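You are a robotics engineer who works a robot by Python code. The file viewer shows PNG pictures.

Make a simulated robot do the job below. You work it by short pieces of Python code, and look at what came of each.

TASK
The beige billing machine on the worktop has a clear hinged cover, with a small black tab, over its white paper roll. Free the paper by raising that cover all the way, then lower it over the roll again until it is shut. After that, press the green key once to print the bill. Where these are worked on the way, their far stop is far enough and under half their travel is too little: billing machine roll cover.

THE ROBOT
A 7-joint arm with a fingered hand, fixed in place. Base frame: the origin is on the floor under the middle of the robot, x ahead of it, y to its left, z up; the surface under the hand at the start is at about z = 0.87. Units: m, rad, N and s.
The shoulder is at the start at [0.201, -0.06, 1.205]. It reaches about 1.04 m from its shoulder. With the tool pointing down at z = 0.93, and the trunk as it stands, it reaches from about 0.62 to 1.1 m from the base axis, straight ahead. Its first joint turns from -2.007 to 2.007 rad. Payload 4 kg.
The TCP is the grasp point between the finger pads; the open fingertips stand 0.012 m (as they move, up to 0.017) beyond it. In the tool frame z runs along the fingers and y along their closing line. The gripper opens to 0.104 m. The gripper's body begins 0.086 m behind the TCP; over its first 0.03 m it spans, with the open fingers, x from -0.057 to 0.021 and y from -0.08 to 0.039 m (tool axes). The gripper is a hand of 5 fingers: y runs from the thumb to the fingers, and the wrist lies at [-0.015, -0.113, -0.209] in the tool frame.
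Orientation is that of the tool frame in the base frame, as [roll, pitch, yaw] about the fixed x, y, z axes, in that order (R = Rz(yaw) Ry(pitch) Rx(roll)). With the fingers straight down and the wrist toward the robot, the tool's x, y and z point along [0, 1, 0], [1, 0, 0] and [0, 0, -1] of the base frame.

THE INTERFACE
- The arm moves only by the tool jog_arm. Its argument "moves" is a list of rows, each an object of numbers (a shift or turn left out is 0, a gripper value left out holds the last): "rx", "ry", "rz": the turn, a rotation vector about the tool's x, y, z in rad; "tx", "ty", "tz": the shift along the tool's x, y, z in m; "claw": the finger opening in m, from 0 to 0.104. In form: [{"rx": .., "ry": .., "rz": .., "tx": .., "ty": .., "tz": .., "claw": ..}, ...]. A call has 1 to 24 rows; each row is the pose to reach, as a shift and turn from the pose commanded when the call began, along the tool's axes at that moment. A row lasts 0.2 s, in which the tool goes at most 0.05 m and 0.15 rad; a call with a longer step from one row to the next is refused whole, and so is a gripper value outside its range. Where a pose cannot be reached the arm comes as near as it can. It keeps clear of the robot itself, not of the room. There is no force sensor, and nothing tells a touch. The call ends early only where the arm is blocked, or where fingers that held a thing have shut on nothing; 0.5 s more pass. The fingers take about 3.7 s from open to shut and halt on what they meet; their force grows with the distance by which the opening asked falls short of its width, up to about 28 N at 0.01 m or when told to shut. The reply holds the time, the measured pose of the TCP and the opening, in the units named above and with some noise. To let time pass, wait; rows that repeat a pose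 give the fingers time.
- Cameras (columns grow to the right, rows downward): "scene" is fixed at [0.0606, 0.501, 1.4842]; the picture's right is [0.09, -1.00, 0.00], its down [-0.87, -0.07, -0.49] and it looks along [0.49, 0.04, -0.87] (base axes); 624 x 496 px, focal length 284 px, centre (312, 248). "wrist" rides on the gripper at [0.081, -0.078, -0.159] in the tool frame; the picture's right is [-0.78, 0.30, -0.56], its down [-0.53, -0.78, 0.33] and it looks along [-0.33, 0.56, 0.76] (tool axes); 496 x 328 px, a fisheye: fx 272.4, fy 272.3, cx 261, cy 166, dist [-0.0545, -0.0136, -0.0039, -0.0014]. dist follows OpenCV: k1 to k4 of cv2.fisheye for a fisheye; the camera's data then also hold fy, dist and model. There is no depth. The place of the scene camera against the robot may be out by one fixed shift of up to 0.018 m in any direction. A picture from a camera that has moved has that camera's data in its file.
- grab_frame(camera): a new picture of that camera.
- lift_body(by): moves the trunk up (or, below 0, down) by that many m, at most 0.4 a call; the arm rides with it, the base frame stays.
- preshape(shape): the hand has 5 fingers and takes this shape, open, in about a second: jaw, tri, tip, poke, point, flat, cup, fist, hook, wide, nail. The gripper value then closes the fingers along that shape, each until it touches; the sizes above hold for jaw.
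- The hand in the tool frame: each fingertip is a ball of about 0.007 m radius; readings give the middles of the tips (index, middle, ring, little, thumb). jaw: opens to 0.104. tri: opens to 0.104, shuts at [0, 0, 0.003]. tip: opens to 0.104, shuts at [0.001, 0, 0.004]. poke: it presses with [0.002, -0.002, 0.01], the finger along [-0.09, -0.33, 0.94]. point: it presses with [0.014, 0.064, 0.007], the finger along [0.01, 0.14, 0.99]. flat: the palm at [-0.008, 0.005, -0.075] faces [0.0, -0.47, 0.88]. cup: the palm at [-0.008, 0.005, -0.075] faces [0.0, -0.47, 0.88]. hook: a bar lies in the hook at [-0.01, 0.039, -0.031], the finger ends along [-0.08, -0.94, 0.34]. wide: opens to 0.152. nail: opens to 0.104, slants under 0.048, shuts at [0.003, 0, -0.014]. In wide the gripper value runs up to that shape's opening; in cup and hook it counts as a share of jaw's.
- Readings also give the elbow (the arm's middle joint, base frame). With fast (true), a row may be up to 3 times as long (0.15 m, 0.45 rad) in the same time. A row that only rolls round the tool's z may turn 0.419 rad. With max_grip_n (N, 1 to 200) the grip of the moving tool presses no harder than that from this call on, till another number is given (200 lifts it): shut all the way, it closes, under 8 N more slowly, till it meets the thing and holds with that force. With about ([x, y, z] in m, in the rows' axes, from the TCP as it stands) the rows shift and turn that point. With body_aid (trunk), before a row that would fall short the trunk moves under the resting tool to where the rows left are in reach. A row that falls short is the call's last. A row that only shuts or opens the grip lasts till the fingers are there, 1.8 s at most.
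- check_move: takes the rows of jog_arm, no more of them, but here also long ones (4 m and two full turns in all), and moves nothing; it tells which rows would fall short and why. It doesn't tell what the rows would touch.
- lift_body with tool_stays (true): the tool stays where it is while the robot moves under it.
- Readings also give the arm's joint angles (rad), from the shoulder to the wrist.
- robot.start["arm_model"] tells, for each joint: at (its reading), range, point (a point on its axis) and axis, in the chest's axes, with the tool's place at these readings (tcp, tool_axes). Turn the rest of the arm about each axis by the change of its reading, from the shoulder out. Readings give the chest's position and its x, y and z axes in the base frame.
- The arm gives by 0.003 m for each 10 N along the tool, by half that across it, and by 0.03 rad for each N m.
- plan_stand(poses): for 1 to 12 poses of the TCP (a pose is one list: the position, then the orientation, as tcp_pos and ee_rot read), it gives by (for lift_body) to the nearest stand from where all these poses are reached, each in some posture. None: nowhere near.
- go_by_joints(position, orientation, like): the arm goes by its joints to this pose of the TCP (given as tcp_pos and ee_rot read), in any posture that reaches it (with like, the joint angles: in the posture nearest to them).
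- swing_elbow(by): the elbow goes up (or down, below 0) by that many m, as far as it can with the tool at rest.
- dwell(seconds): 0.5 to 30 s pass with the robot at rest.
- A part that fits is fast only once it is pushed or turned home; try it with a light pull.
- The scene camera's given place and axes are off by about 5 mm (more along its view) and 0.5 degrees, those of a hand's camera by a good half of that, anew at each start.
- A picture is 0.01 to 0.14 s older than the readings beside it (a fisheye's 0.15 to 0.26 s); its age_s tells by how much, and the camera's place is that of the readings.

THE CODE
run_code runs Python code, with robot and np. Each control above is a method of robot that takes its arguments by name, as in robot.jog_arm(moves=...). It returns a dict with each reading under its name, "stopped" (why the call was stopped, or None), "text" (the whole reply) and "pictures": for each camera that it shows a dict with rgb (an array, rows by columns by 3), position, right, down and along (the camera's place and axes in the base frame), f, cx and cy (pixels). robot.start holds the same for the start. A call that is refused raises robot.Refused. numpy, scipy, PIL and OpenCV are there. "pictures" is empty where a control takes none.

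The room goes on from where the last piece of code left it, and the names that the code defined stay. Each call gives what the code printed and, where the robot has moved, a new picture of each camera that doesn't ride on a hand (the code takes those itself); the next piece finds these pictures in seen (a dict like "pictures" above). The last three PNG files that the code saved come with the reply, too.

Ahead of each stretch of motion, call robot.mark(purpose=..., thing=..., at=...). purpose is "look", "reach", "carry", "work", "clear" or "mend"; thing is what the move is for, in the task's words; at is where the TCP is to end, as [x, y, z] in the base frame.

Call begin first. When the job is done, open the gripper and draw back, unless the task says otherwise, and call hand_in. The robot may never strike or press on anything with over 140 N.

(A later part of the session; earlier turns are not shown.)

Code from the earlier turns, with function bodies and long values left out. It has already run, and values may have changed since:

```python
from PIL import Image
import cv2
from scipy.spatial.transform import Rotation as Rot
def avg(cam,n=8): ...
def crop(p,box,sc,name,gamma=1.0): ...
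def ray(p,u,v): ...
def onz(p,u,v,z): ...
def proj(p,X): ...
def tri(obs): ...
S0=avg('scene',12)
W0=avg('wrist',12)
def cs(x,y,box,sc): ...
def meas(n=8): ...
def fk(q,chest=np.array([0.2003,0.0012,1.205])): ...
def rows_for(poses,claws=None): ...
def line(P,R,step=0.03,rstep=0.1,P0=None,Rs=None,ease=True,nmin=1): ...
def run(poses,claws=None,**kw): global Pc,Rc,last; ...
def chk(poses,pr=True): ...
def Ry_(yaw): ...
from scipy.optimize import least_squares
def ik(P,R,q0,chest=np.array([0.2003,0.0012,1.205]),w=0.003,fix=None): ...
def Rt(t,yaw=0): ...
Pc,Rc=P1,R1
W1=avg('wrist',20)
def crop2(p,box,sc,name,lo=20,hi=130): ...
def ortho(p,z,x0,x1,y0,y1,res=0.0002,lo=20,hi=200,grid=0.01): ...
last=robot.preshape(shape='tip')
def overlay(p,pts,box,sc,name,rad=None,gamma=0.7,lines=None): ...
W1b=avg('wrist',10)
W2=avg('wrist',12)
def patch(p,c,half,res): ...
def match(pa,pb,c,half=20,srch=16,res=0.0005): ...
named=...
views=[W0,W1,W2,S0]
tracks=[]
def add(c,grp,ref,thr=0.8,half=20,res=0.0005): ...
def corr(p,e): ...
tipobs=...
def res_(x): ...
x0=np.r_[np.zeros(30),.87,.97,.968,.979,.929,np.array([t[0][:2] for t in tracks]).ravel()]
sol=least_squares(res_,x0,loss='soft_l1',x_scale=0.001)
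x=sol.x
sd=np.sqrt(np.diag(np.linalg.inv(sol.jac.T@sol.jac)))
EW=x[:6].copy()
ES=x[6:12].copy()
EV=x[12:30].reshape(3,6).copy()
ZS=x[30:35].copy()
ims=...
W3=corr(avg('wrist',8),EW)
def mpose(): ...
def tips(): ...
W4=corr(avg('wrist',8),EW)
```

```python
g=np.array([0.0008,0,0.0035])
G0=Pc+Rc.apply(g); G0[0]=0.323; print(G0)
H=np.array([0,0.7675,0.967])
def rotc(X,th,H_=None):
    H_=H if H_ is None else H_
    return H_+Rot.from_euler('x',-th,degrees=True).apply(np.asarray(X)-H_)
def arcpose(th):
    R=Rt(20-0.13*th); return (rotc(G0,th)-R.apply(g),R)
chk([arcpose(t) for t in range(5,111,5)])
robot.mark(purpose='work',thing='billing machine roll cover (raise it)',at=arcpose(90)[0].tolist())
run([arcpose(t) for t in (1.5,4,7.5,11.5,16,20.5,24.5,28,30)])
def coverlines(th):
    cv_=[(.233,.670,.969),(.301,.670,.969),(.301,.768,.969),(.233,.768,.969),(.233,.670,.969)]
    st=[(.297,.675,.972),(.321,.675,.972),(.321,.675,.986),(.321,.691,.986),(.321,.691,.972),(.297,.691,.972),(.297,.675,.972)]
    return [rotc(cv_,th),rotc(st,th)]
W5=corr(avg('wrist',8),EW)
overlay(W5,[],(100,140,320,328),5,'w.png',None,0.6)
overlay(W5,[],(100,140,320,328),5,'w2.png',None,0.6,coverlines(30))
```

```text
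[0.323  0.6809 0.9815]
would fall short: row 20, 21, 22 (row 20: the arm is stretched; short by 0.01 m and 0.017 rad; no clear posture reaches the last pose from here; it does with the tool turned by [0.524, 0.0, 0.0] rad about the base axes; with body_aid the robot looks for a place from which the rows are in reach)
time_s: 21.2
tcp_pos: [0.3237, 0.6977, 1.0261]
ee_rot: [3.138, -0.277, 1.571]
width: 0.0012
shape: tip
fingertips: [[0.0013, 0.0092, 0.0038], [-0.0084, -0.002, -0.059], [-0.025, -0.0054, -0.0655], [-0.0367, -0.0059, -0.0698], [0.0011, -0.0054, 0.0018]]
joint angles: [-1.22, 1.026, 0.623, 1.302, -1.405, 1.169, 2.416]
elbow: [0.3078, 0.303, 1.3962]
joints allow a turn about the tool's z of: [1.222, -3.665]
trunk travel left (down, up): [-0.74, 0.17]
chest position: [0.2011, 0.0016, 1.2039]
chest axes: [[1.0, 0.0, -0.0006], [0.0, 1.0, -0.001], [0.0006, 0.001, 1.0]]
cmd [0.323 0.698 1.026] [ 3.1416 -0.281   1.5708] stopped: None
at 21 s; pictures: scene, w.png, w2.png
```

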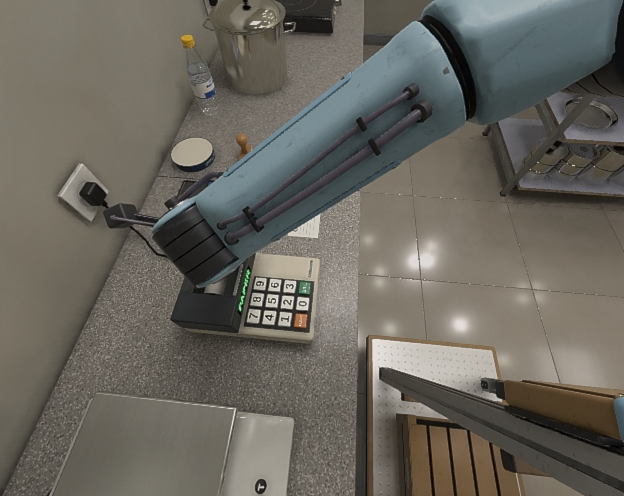

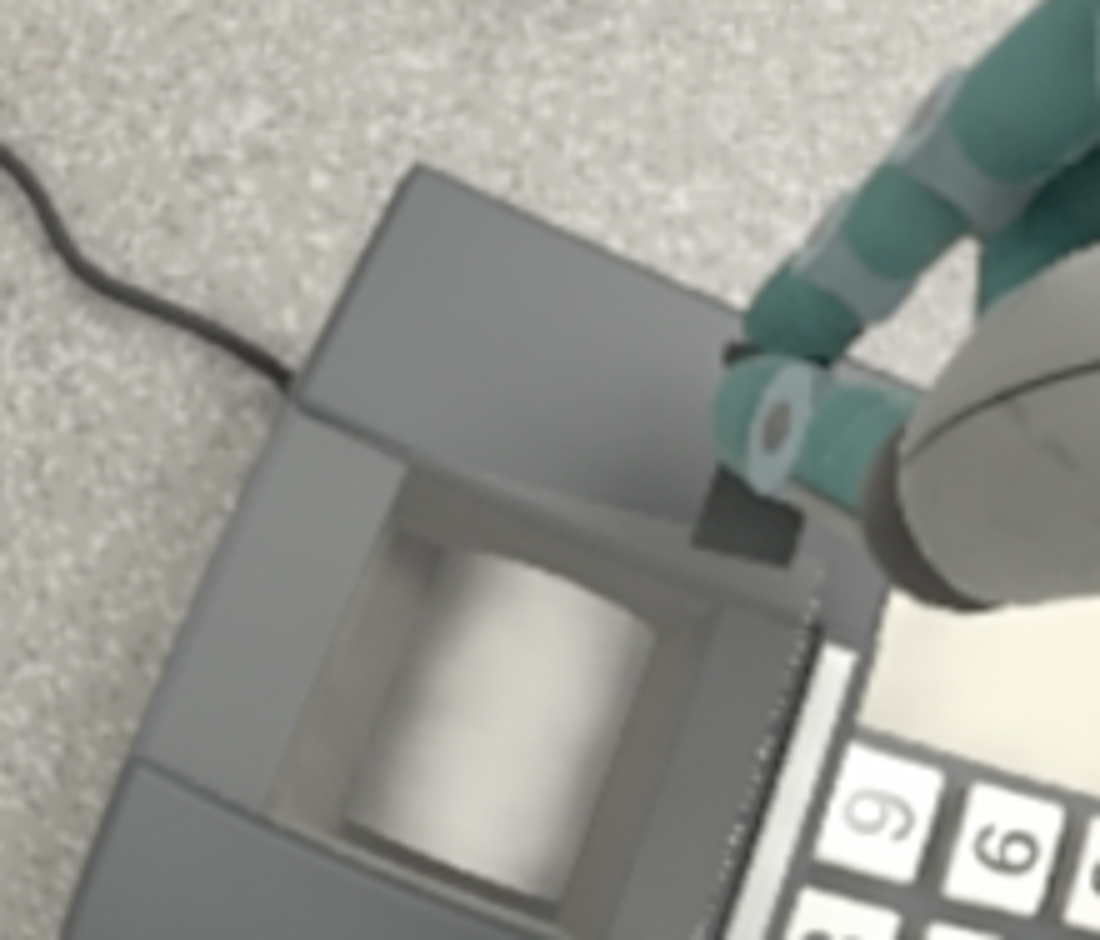

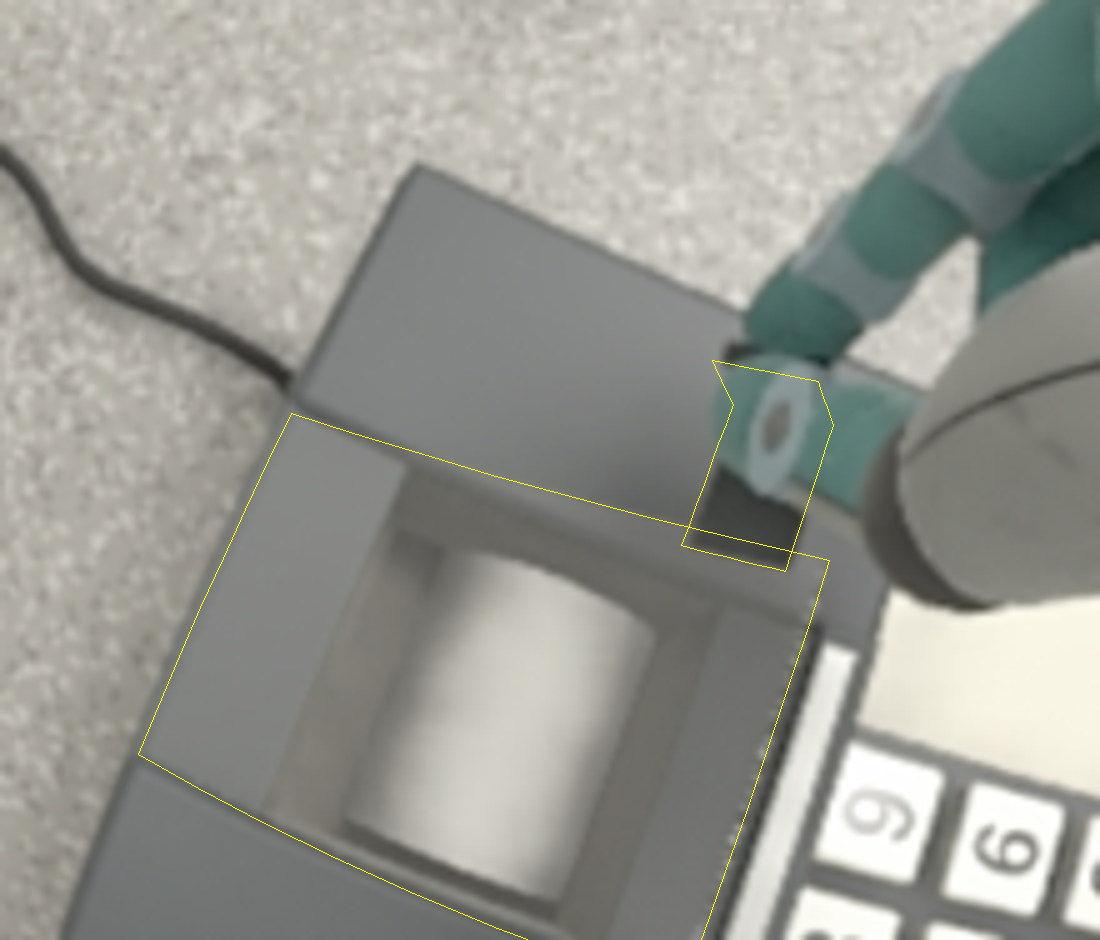

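```python
run([arcpose(t) for t in (32.5,36.5,41.5,47,52.5,57.5,62,65)])
W6=corr(avg('wrist',8),EW)
overlay(W6,[],(140,150,340,328),5,'w.png',None,0.6)
overlay(W6,[],(140,150,340,328),5,'w2.png',None,0.6,coverlines(65))
```

```text
time_s: 23.2
tcp_pos: [0.3242, 0.743, 1.0539]
ee_rot: [3.139, -0.201, 1.569]
width: 0.001
shape: tip
fingertips: [[0.0013, 0.0092, 0.0038], [-0.0084, -0.002, -0.059], [-0.0251, -0.0055, -0.0662], [-0.0367, -0.0059, -0.0698], [0.0011, -0.0054, 0.0018]]
joint angles: [-1.299, 1.127, 0.635, 0.958, -1.312, 1.306, 2.136]
elbow: [0.2857, 0.3274, 1.3571]
joints allow a turn about the tool's z of: [0.349, -1.571]
trunk travel left (down, up): [-0.74, 0.17]
chest position: [0.2012, 0.0018, 1.2039]
chest axes: [[1.0, -0.0001, -0.0006], [0.0001, 1.0, -0.0012], [0.0006, 0.0012, 1.0]]
cmd [0.323  0.7426 1.0548] [ 3.1416 -0.2016  1.5708] stopped: None
at 23 s; pictures: scene, w.png, w2.png
```

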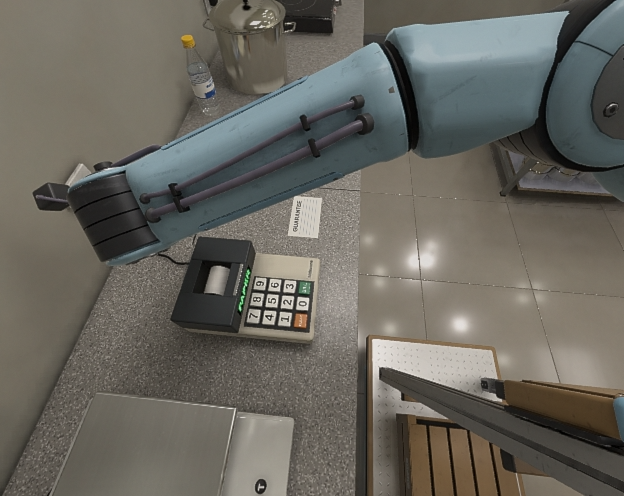

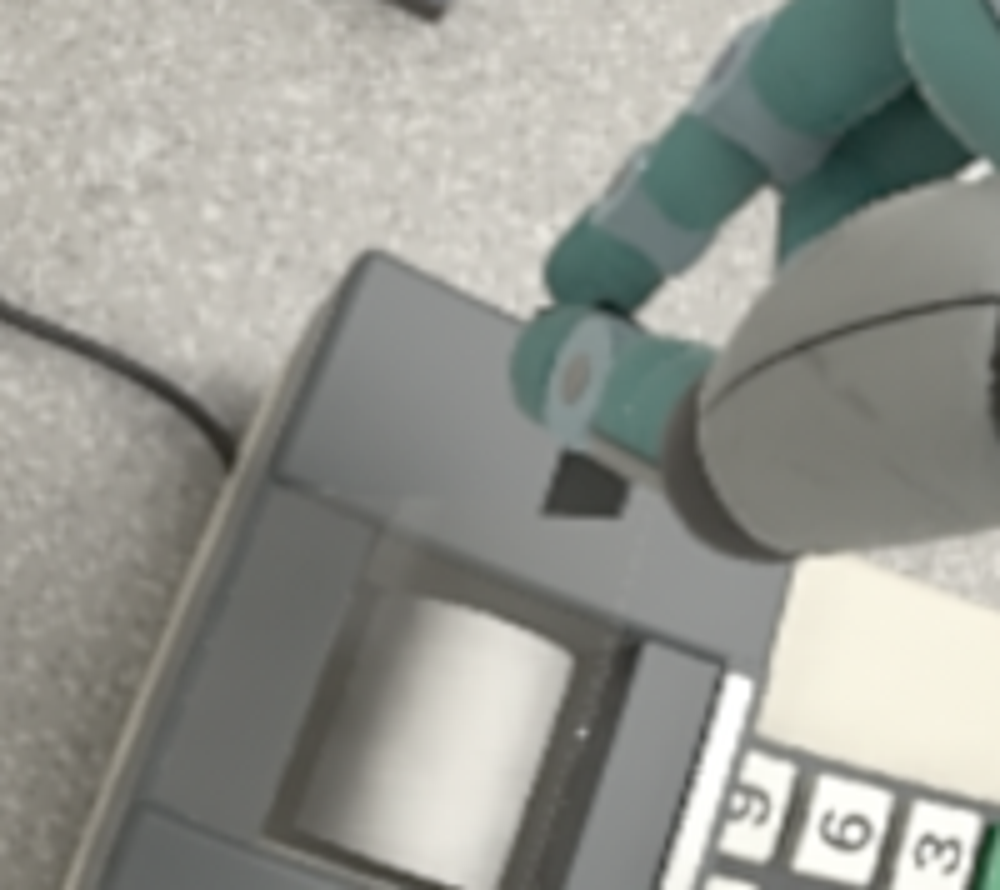

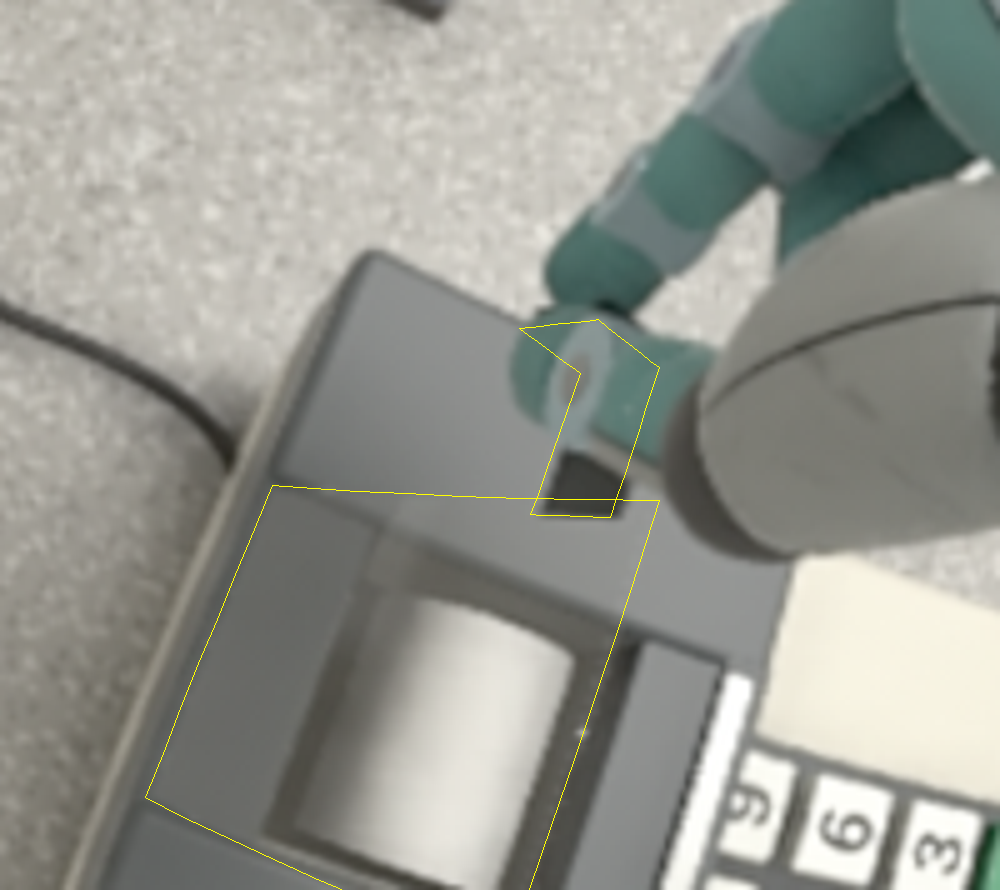

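```python
def machine_shift(S):
    out=[]
    for c in [(.211,.538,.927),(.277,.569,.927),(.211,.631,.927),(.179,.771,.966)]:
        m=match(corr(S0,ES),corr(S,ES),c,half=26,srch=24); out.append(None if m is None else ((m[1]-c)[:2]*1000).round(1).tolist())
    return out
S6=avg('scene',8);print(machine_shift(S6))
crop(S6,(150,215,270,345),8,'s.png',0.6)
def side(p,xp,y0=.70,y1=.83,z0=1.0,z1=1.09,res=.0002,th=None):
    ys=np.arange(y1,y0,-res);zs=np.arange(z1,z0,-res);Y,Z=np.meshgrid(ys,zs)
    uv=proj(p,np.stack([np.full(Y.size,xp),Y.ravel(),Z.ravel()],1)).astype(np.float32)
    return cv2.remap(p['rgb'].astype(np.float32),uv[:,0].reshape(Y.shape),uv[:,1].reshape(Y.shape),cv2.INTER_CUBIC)
for W in (W4,W5,W6):
    print([None if m is None else (round(m[0],2),((m[1]-c)[:2]*1000).round(1).tolist()) for c in [(.355,.769,.968),(.30,.745,.968),(.277,.631,.927),(.36,.85,.873)] for m in [match(corr(W2,EW),W,c)]])
```

```text
[[-0.0, -0.0], [-0.0, -0.0], [-0.0, -0.1], [0.0, -0.1]]
[(0.95, [0.2, -1.0]), (0.99, [-0.1, -1.3]), (0.97, [-0.0, -1.2]), (0.95, [-0.2, -1.3])]
[(0.92, [1.0, -0.4]), (0.92, [0.8, 0.2]), (0.76, [0.9, -1.3]), (0.96, [0.7, -0.9])]
[(0.93, [0.5, 1.9]), None, None, (0.95, [0.1, 1.2])]
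at 23 s; pictures: s.png
```

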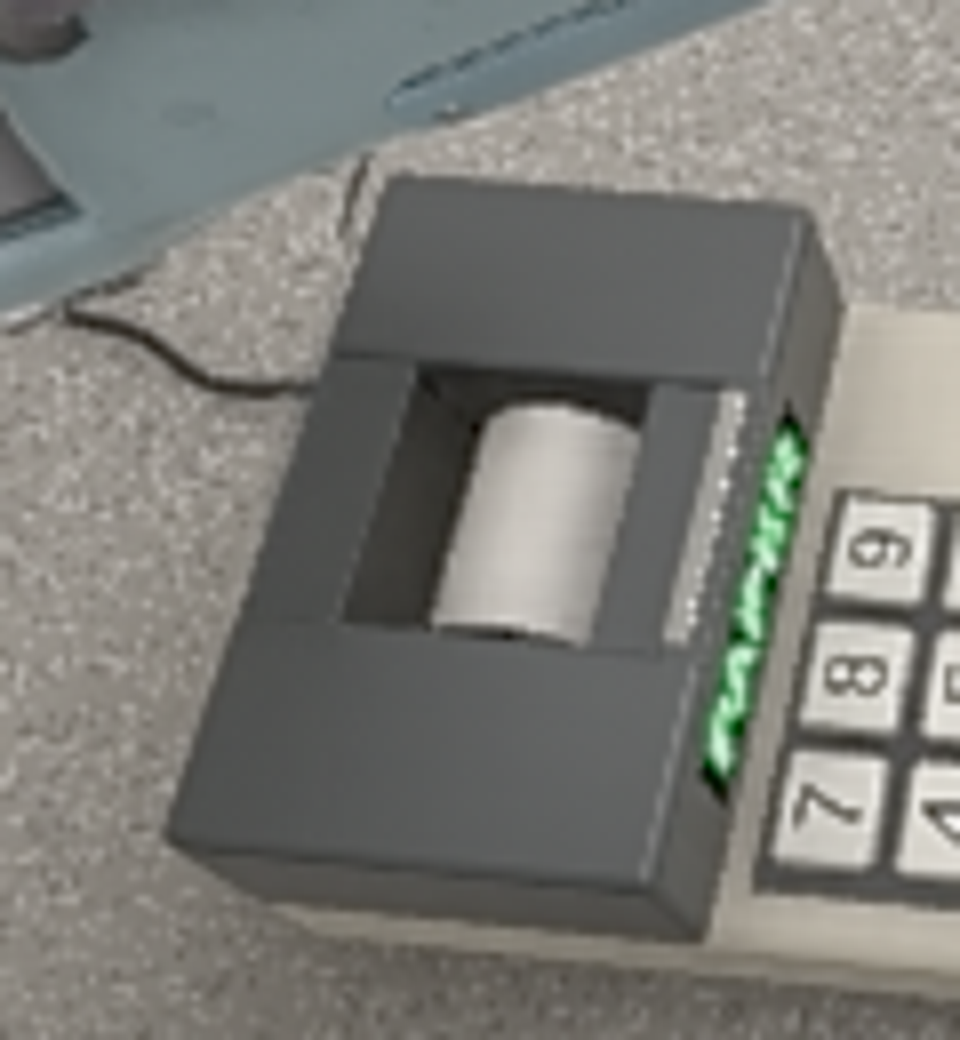

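```python
def cover_angle(W,th):
    ts=np.arange(th-14,th+14,0.1); X=np.array([rotc((.3005,.683,.9705),t) for t in ts])
    uv=proj(W,X).astype(np.float32); b=cv2.remap(W['rgb'].mean(2).astype(np.float32),uv[:,:1],uv[:,1:],cv2.INTER_CUBIC).ravel()
    i=b.argmin(); d=np.gradient(b); a=d[:i+1].argmin(); c=i+d[i:].argmax()
    return round((ts[a]+ts[c])/2,1),round(ts[a],1),round(ts[c],1)
print(cover_angle(W5,30),cover_angle(W6,65))
Ws={}
def step(ths):
    global last
    import io,contextlib
    with contextlib.redirect_stdout(io.StringIO()): run([arcpose(t) for t in ths])
    th=ths[-1];W=corr(avg('wrist',4),EW);Ws[th]=W
    P,R=mpose(); ca=cover_angle(W,th)
    print(th,ca,'dev mm',((P-Pc)*1000).round(1),(R*Rc.inv()).as_rotvec().round(3),last['width'],last['fingertips'][0],last['fingertips'][4],last['stopped'],last['joint angles'])
    overlay(W,[],(190,170,320,300),6,'w.png',None,0.6); overlay(W,[],(190,170,320,300),6,'w2.png',None,0.6,coverlines(th))
    Image.fromarray(np.hstack([np.array(Image.open(n)) for n in ('w.png','w2.png')])).save('w.png')
    import os; os.remove('w2.png')
    return th-ca[0]
lag0=65-cover_angle(W6,65)[0]
for th in (69,73,77,81):
    lag=step([th-2,th])
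    if abs(lag-lag0)>0.8: break
```

```text
(np.float64(32.1), np.float64(23.7), np.float64(40.4)) (np.float64(64.7), np.float64(59.8), np.float64(69.5))
69 (np.float64(69.9), np.float64(66.8), np.float64(73.0)) dev mm [ 0.7  0.1 -0.9] [ 0.001 -0.002 -0.003] 0.001 [0.0013, 0.0092, 0.0038] [0.0011, -0.0054, 0.0018] None [-1.312, 1.147, 0.634, 0.908, -1.306, 1.319, 2.105]
at 24 s; pictures: scene, w.png
```

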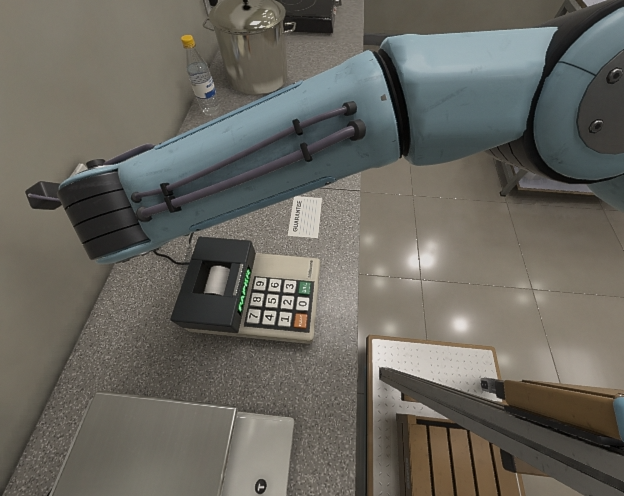

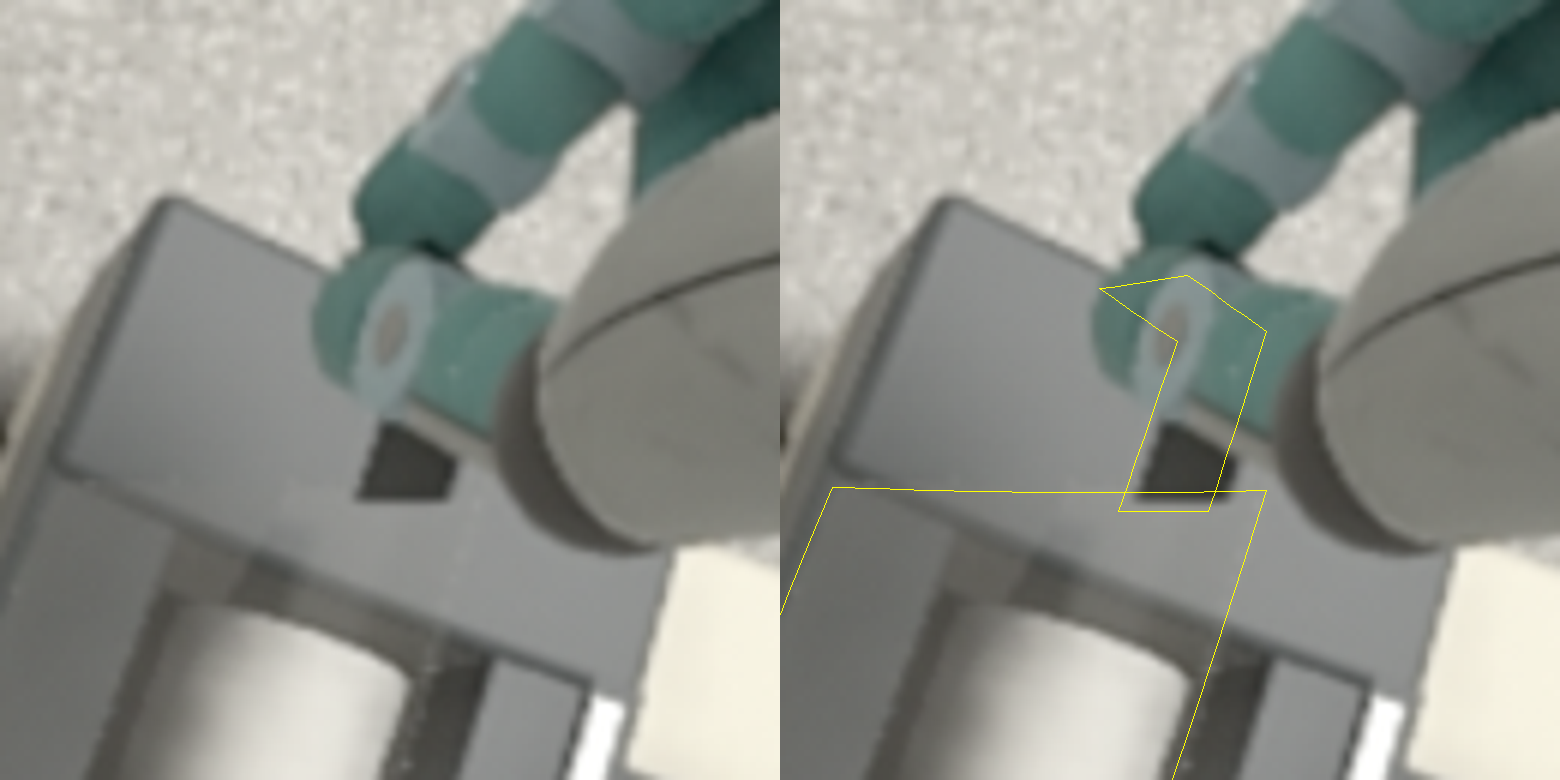

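```python
def strip_px(W,v=250):
    b=W['rgb'][v-1:v+1,235:275].mean((0,2)); u=np.arange(235,275,0.1); from scipy.interpolate import CubicSpline
    c=CubicSpline(np.arange(235,275),b); i=c(u[:330]).argmin(); d=c(u,1)
    return round(u[d[:i+1].argmin()],1),round(u[i+d[i:].argmax()],1)
print(strip_px(W6),strip_px(Ws[69]))
prev=np.mean(strip_px(Ws[69]))
for th in (73,77,81):
    step([th-2,th]); s_=strip_px(Ws[th]); print(s_)
    if abs(np.mean(s_)-prev)>1.3: break
    prev=np.mean(s_)
```

```text
(np.float64(248.5), np.float64(265.3)) (np.float64(249.6), np.float64(265.5))
73 (np.float64(72.0), np.float64(68.8), np.float64(75.1)) dev mm [ 0.6  0.5 -1.2] [-0.002 -0.002 -0.002] 0.0011 [0.0026, 0.0093, 0.0039] [0.0011, -0.0054, 0.0018] None [-1.33, 1.171, 0.634, 0.841, -1.299, 1.342, 2.061]
(np.float64(253.5), np.float64(268.3))
at 25 s; pictures: scene, w.png
```

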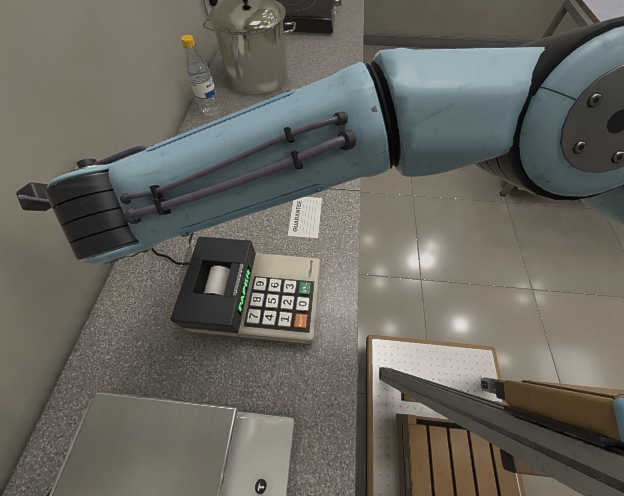

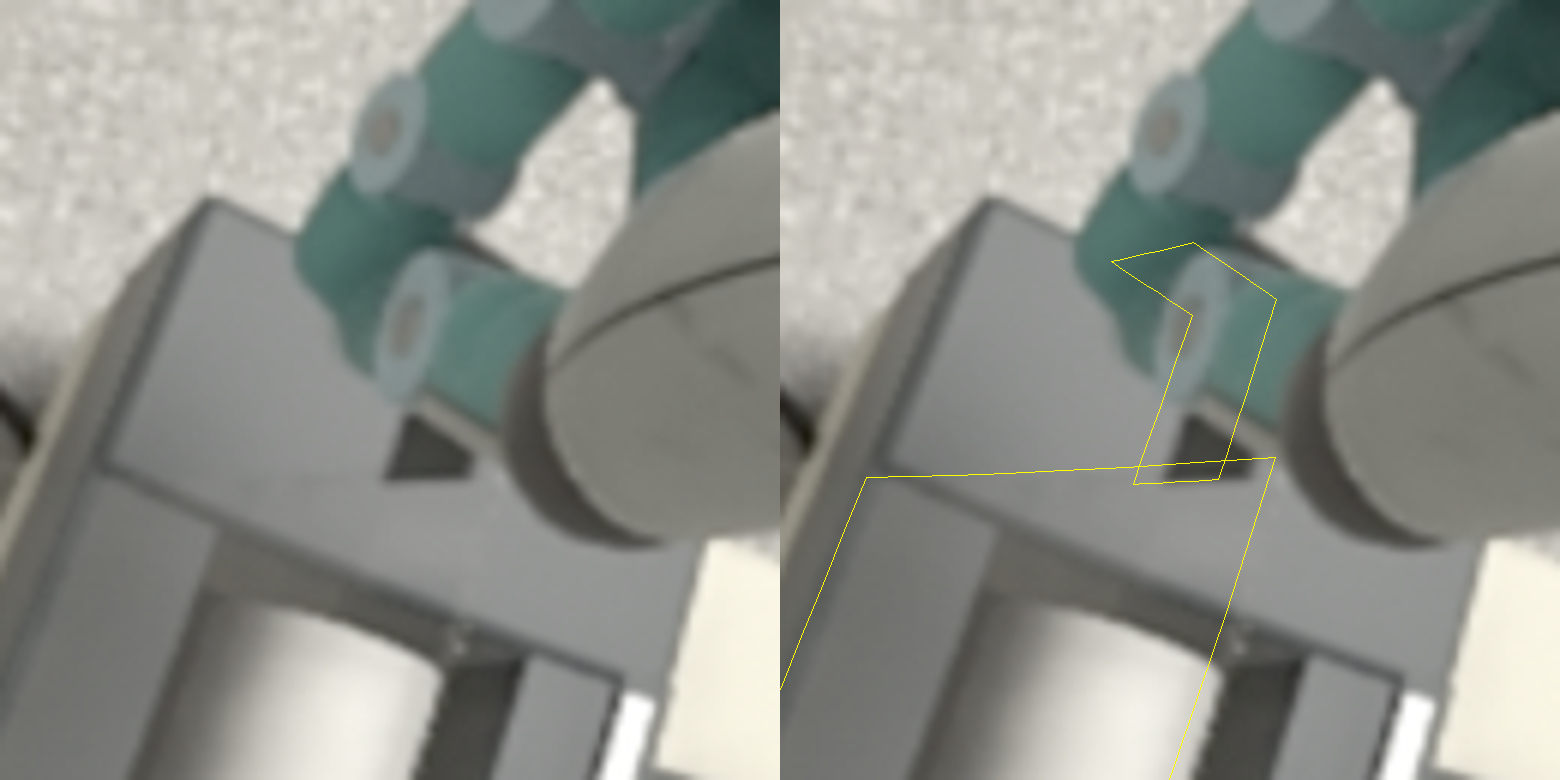

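```python
Wr=avg('wrist',16);W7=corr(Wr,EW)
camoff=np.array([0.081,-0.078,-0.159])
for n,W,th in (('65',W6,65),('69',Ws[69],69),('73',Ws[73],73),('now',W7,73)):
    P,R=arcpose(th); print(n,(corr(W,-EW)['position']-P-R.apply(camoff))*1000,R.inv().apply(W['along']),R.inv().apply(W['right']))
crop2(W7,(215,170,305,265),11,'w.png',10,170)
crop2(Ws[69],(215,170,305,265),11,'w2.png',10,170)
S7=avg('scene',12);print(machine_shift(S7))
crop(S7,(160,205,230,275),12,'s.png',0.6)
```

```text
65 [-1.4048  0.6128 -0.826 ] [-0.3383  0.5569  0.7586] [-0.7747  0.2929 -0.5605]
69 [0.0952 0.4681 0.0692] [-0.338   0.5567  0.7588] [-0.7766  0.2903 -0.559 ]
73 [-2.9298 -0.1079 -1.0772] [-0.3377  0.5543  0.7608] [-0.7753  0.2944 -0.5588]
now [-2.8048 -0.1579 -1.0022] [-0.3379  0.554   0.7609] [-0.775   0.2948 -0.5589]
[[0.0, -0.0], [-0.0, -0.0], [-0.0, -0.1], [-0.0, -0.0]]
at 25 s; pictures: w.png, w2.png, s.png
```

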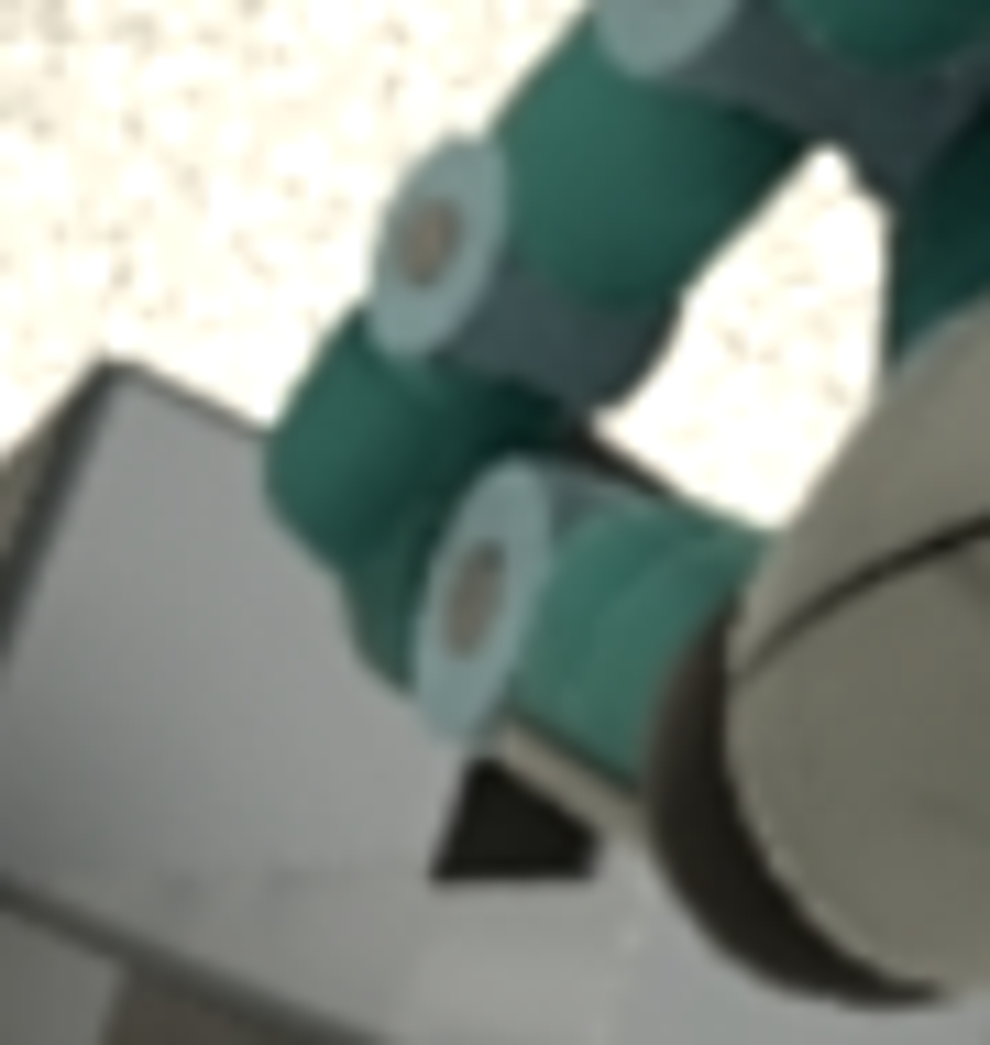

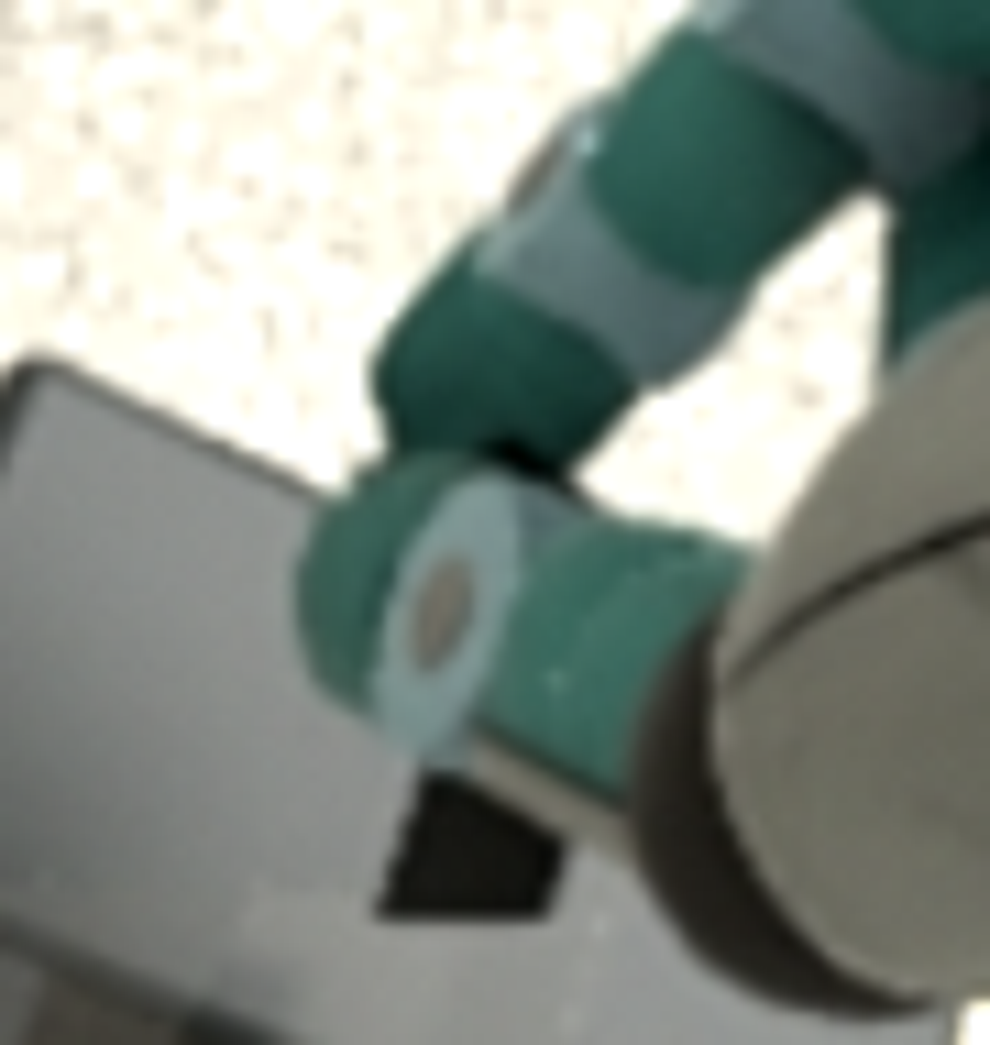

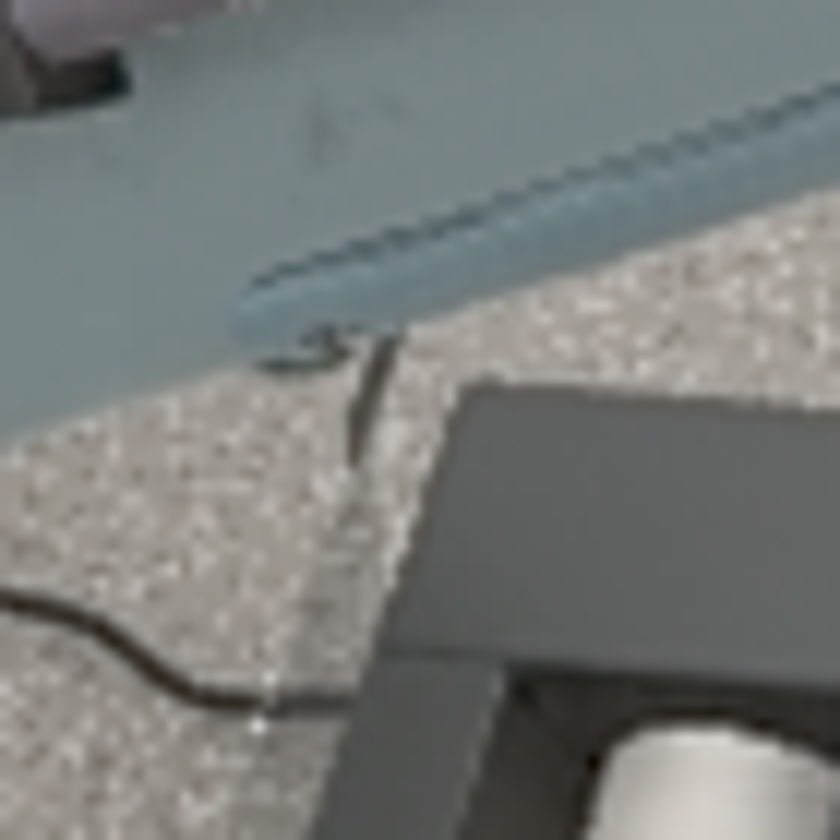

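```python
Wref=corr(W2,EW+EV[2]);Wref1=corr(W1,EW+EV[1])
def refine(W):
    Xs=[];uv=[]
    for x_ in np.arange(.14,.6,.03):
        for y_ in np.arange(.5,.96,.03):
            if x_<.42 and y_<.82: continue
            c=(x_,y_,ZS[0]); m=match(Wref,W,c,half=24,srch=14,res=.0007)
            if m and m[0]>.82: Xs.append(c);uv.append(proj(W,m[1])[0])
    for c in [(.355,.769,.967)]*3+[(.277,.631,.927),(.300,.667,.968)]:
        m=match(Wref,W,c)
        if m and m[0]>.85: Xs.append(c);uv.append(proj(W,m[1])[0])
    Xs=np.array(Xs);uv=np.array(uv)
    s=least_squares(lambda e:np.r_[((proj(corr(W,e),Xs)-uv)/.3).ravel(),e[:3]/.002,e[3:]/.004],np.zeros(6),x_scale=.001,loss='soft_l1')
    print(len(Xs),(s.x*1000).round(1),np.sqrt(np.mean(s.fun**2)).round(2))
    return corr(W,s.x)
WR={k:refine(W) for k,W in ((0,W4),(30,W5),(65,W6),(69,Ws[69]),(73,W7))}
tiles=[]
for k,W in WR.items():
    crop2(W,(228,235,276,265),10,'t.png',10,150);tiles.append(np.array(Image.open('t.png')))
tiles.append(tiles[0]*0)
Image.fromarray(np.vstack([np.hstack(tiles[:3]),np.hstack(tiles[3:])])).save('t.png')
tiles=[]
for S in (S6,S7):
    crop2(S,(172,225,212,275),16,'s.png',20,170);tiles.append(np.array(Image.open('s.png')))
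Image.fromarray(np.hstack(tiles)).save('s.png')
```

```text
97 [-0.2 -0.6  0.1  0.5 -0.7  1.4] 1.6
97 [ 1.   0.9  0.2  1.4 -4.2  4.2] 0.99
80 [ 1.9  0.8  0.7 -0.  -1.1  3. ] 1.25
81 [ 2.5  2.7  0.7  1.  -5.3  2.8] 1.58
78 [ 0.3  1.6 -0.6  3.4 -2.7  3.1] 1.86
at 25 s; pictures: t.png, s.png
```

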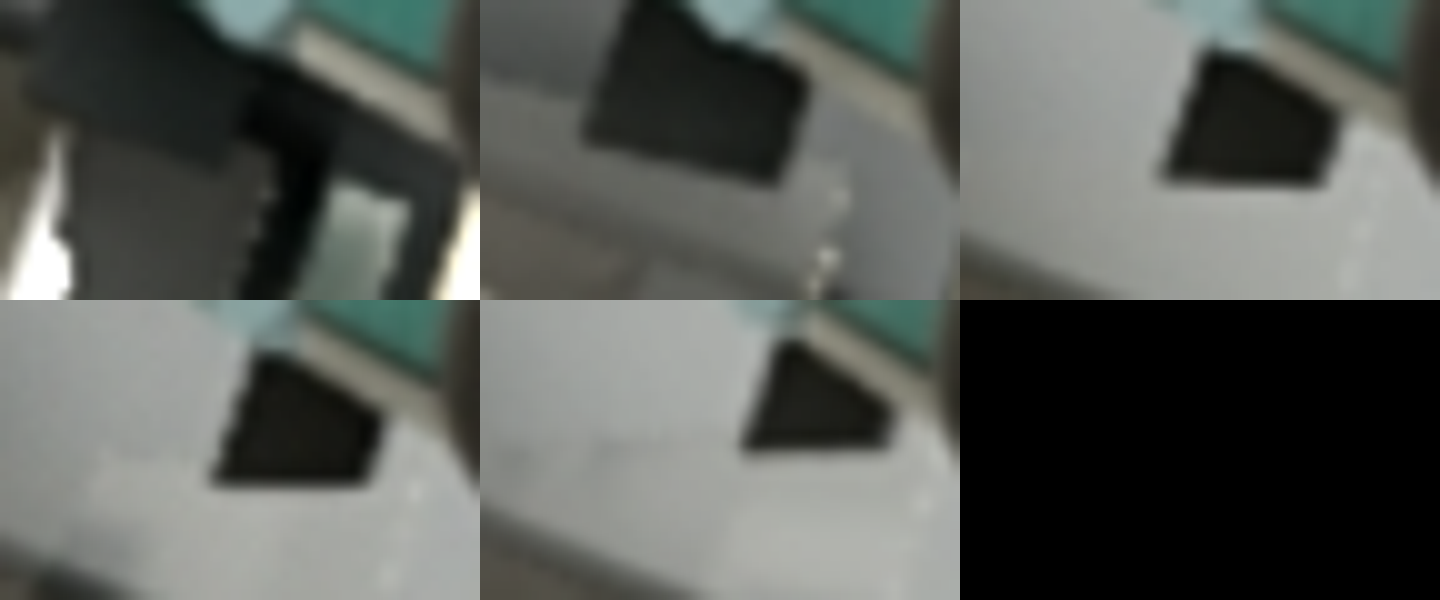

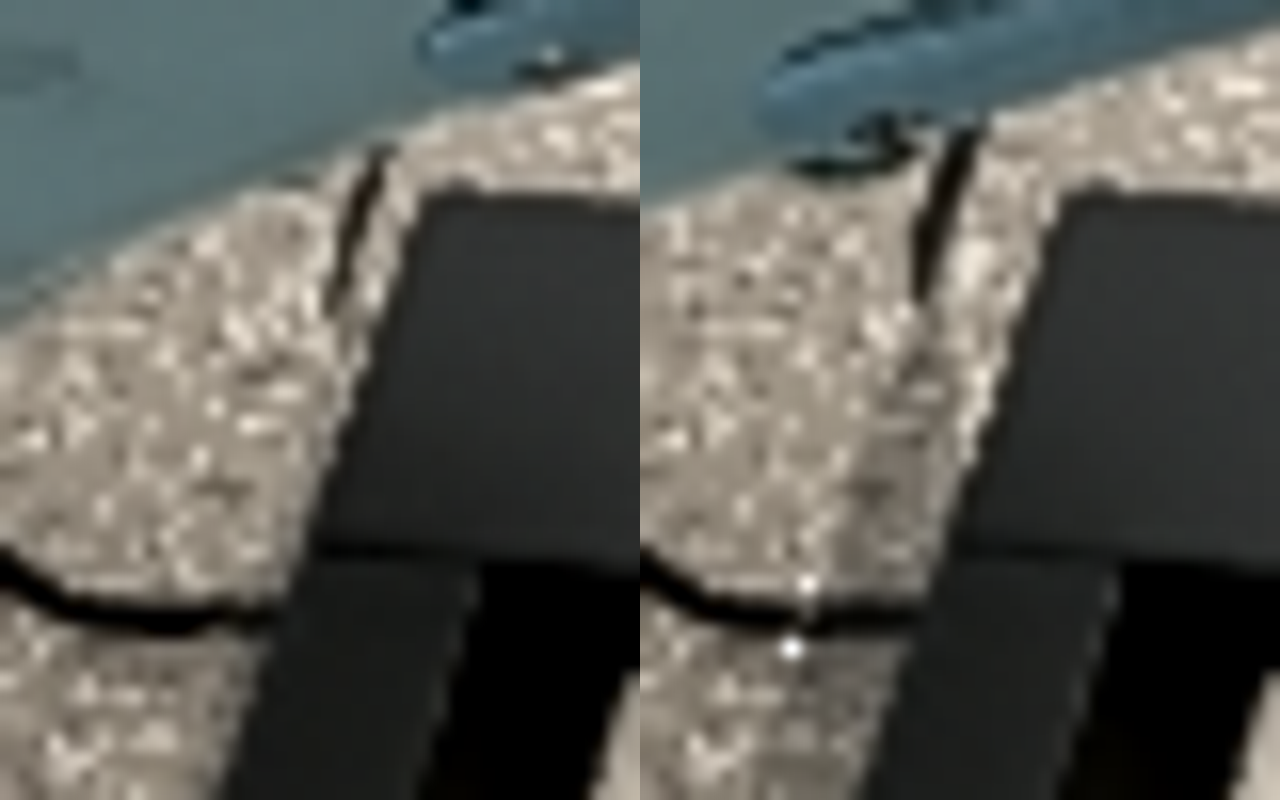

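```python
cor={0:((28,92),(218,175)),30:((578-480,141),(779-480,188)),65:((1158-960,183),(1322-960,187)),69:((209,486-300),(365,488-300)),73:((739-480,452-300),(887-480,449-300))}
def onx(p,u,v,x_):
    d=ray(p,u,v); return p['position']+d*(x_-p['position'][0])/d[0]
for k,(a,b) in cor.items():
    W=WR[k]
    def f(z):
        A=rotc((z[1],.691,.972),z[0]);B=rotc((z[1],.675,.972),z[0])
        return np.r_[proj(W,A)[0]-cs(*a,(228,235),10),proj(W,B)[0]-cs(*b,(228,235),10)]
    s=least_squares(f,[k,.297],x_scale=[1,.001]); print(k,s.x,s.fun.round(1))
for S,uv in ((S6,(332,315)),(S7,(922-640,305))):
    s=least_squares(lambda z:proj(corr(S,ES),rotc((z[1],.691,.971),z[0]))[0]-cs(*uv,(172,225),16),[70,.297],x_scale=[1,.001]);print(s.x)
```

```text
0 [-3.1934  0.2986] [-0.7 -0.   0.2 -0.2]
30 [28.2855  0.2976] [-0.3 -0.2  0.3  0.2]
65 [62.3639  0.2979] [-0.1 -0.2  0.   0.2]
69 [66.0053  0.2979] [-0.1 -0.1  0.1  0.1]
73 [70.0131  0.2981] [-0.2  0.1  0.1 -0.1]
[65.1298  0.2984]
[69.0618  0.2982]
at 25 s; pictures: none, as the robot has not moved
```

```python
def relref(Wa,W):
    Xs=[];uv=[]
    for x_ in np.arange(.14,.75,.025):
        for y_ in np.arange(.45,.97,.025):
            if x_<.42 and y_<.80: continue
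            c=(x_,y_,ZS[0]); m=match(Wa,W,c,half=20,srch=10,res=.0008)
            if m and m[0]>.88: Xs.append(c);uv.append(proj(W,m[1])[0])
    n=len(Xs)
    for c in [(.355,.769,.967),(.301,.769,.968),(.233,.769,.968),(.300,.667,.968)]:
        m=match(Wa,W,c)
        if m and m[0]>.85: Xs+= [c]*3;uv+=[proj(W,m[1])[0]]*3
    Xs=np.array(Xs);uv=np.array(uv)
    s=least_squares(lambda e:np.r_[((proj(corr(W,e),Xs)-uv)/.15).ravel(),e[:3]/.003,e[3:]/.01],np.zeros(6),x_scale=.001,loss='cauchy')
    print(n,len(Xs),(s.x*1000).round(1),np.median(abs(s.fun)).round(2),(s.fun[2*n:-6]*.15).round(1)[::3])
    return corr(W,s.x)
A={65:WR[65]};A[69]=relref(A[65],WR[69]);A[73]=relref(A[65],WR[73])
for k in A:
    a,b=cor[k];W=A[k]
    s=least_squares(lambda z:np.r_[proj(W,rotc((z[1],.691,.972),z[0]))[0]-cs(*a,(228,235),10),proj(W,rotc((z[1],.675,.972),z[0]))[0]-cs(*b,(228,235),10)],[k,.297],x_scale=[1,.001]); print(k,s.x,W['position'])
Sc=corr(S7,ES)
for t in (62,66,70,74): print(t,proj(Sc,rotc((.305,.683,.971),t)),proj(Sc,rotc((.27,.670,.969),t)))
for S in (S6,S7):
    d=(S['rgb'].mean(2)/S0['rgb'].mean(2)); print(d[236:243,186:199].round(2))
tiles=[]
for S,t in ((S6,62.4),(S7,70)):
    overlay(corr(S,ES),[],(160,225,212,305),12,'s.png',None,.7,coverlines(t));tiles.append(np.array(Image.open('s.png')))
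Image.fromarray(np.hstack(tiles)).save('s.png')
```

```text
211 220 [-0.3 -0.2 -0.2 -0.6  1.  -0.1] 0.32 [ 0.3 -0.1  1.1  0.6 -0.1  0. ]
173 179 [-0.6 -0.1 -0.2 -0.1  1.6 -0.4] 0.23 [ 0.3  0.  -0.1 -0.1]
65 [62.3639  0.2979] [0.2435 0.7909 1.2245]
69 [66.0947  0.2978] [0.2437 0.7973 1.226 ]
73 [70.2108  0.298 ] [0.2401 0.8071 1.2259]
62 [[196.444  239.8286]] [[192.6873 254.8344]]
66 [[192.9756 238.9063]] [[188.452  253.7331]]
70 [[189.4823 238.0833]] [[184.1736 252.7365]]
74 [[185.9884 237.3661]] [[179.8832 251.853 ]]
code26:24: RuntimeWarning: divide by zero encountered in divide
  d=(S['rgb'].mean(2)/S0['rgb'].mean(2)); print(d[236:243,186:199].round(2))
[[0.64 0.79 0.76 0.62 0.57 0.72 1.   0.93 0.5  0.29 1.12 1.03 0.98]
 [0.84 0.99 1.02 1.04 0.98 1.04 1.07 0.93 0.31 0.57 1.13 1.   0.98]
 [1.02 1.   0.99 1.   1.   1.01 1.06 0.67 0.34 0.93 1.04 0.94 0.93]
 [0.98 0.97 0.98 0.98 0.98 1.02 1.11 0.47 0.49 1.   1.03 0.98 0.94]
 [0.99 0.98 0.98 0.98 0.99 1.02 0.93 0.31 0.68 1.02 1.01 0.97 0.89]
 [0.99 0.96 0.98 0.97 0.99 1.02 0.81 0.34 0.89 1.05 1.   0.93 0.89]
 [0.99 0.98 0.98 0.98 1.   1.06 0.56 0.36 1.06 1.04 0.98 0.9  0.91]]
[[0.79 1.01 1.04 1.05 0.36 0.25 0.67 0.97 1.01 1.   1.01 1.   1.  ]
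 [0.99 1.01 1.03 0.92 0.27 0.35 1.04 1.02 1.   0.99 0.98 0.99 0.99]
 [0.97 0.99 1.02 0.52 0.3  0.44 1.06 1.01 0.99 0.98 0.98 0.98 0.95]
 [0.96 0.99 0.93 0.33 0.4  0.65 1.07 0.99 0.99 0.98 0.98 0.98 0.93]
 [0.97 0.99 0.91 0.33 0.39 0.88 1.   0.98 0.99 0.98 0.98 0.96 0.9 ]
 [0.98 0.99 0.94 0.31 0.51 0.9  0.98 0.98 0.99 0.99 0.99 0.95 0.92]
 [0.98 1.   0.95 0.27 0.54 0.96 1.01 0.99 1.   1.   0.98 0.92 0.92]]
at 25 s; pictures: s.png
```

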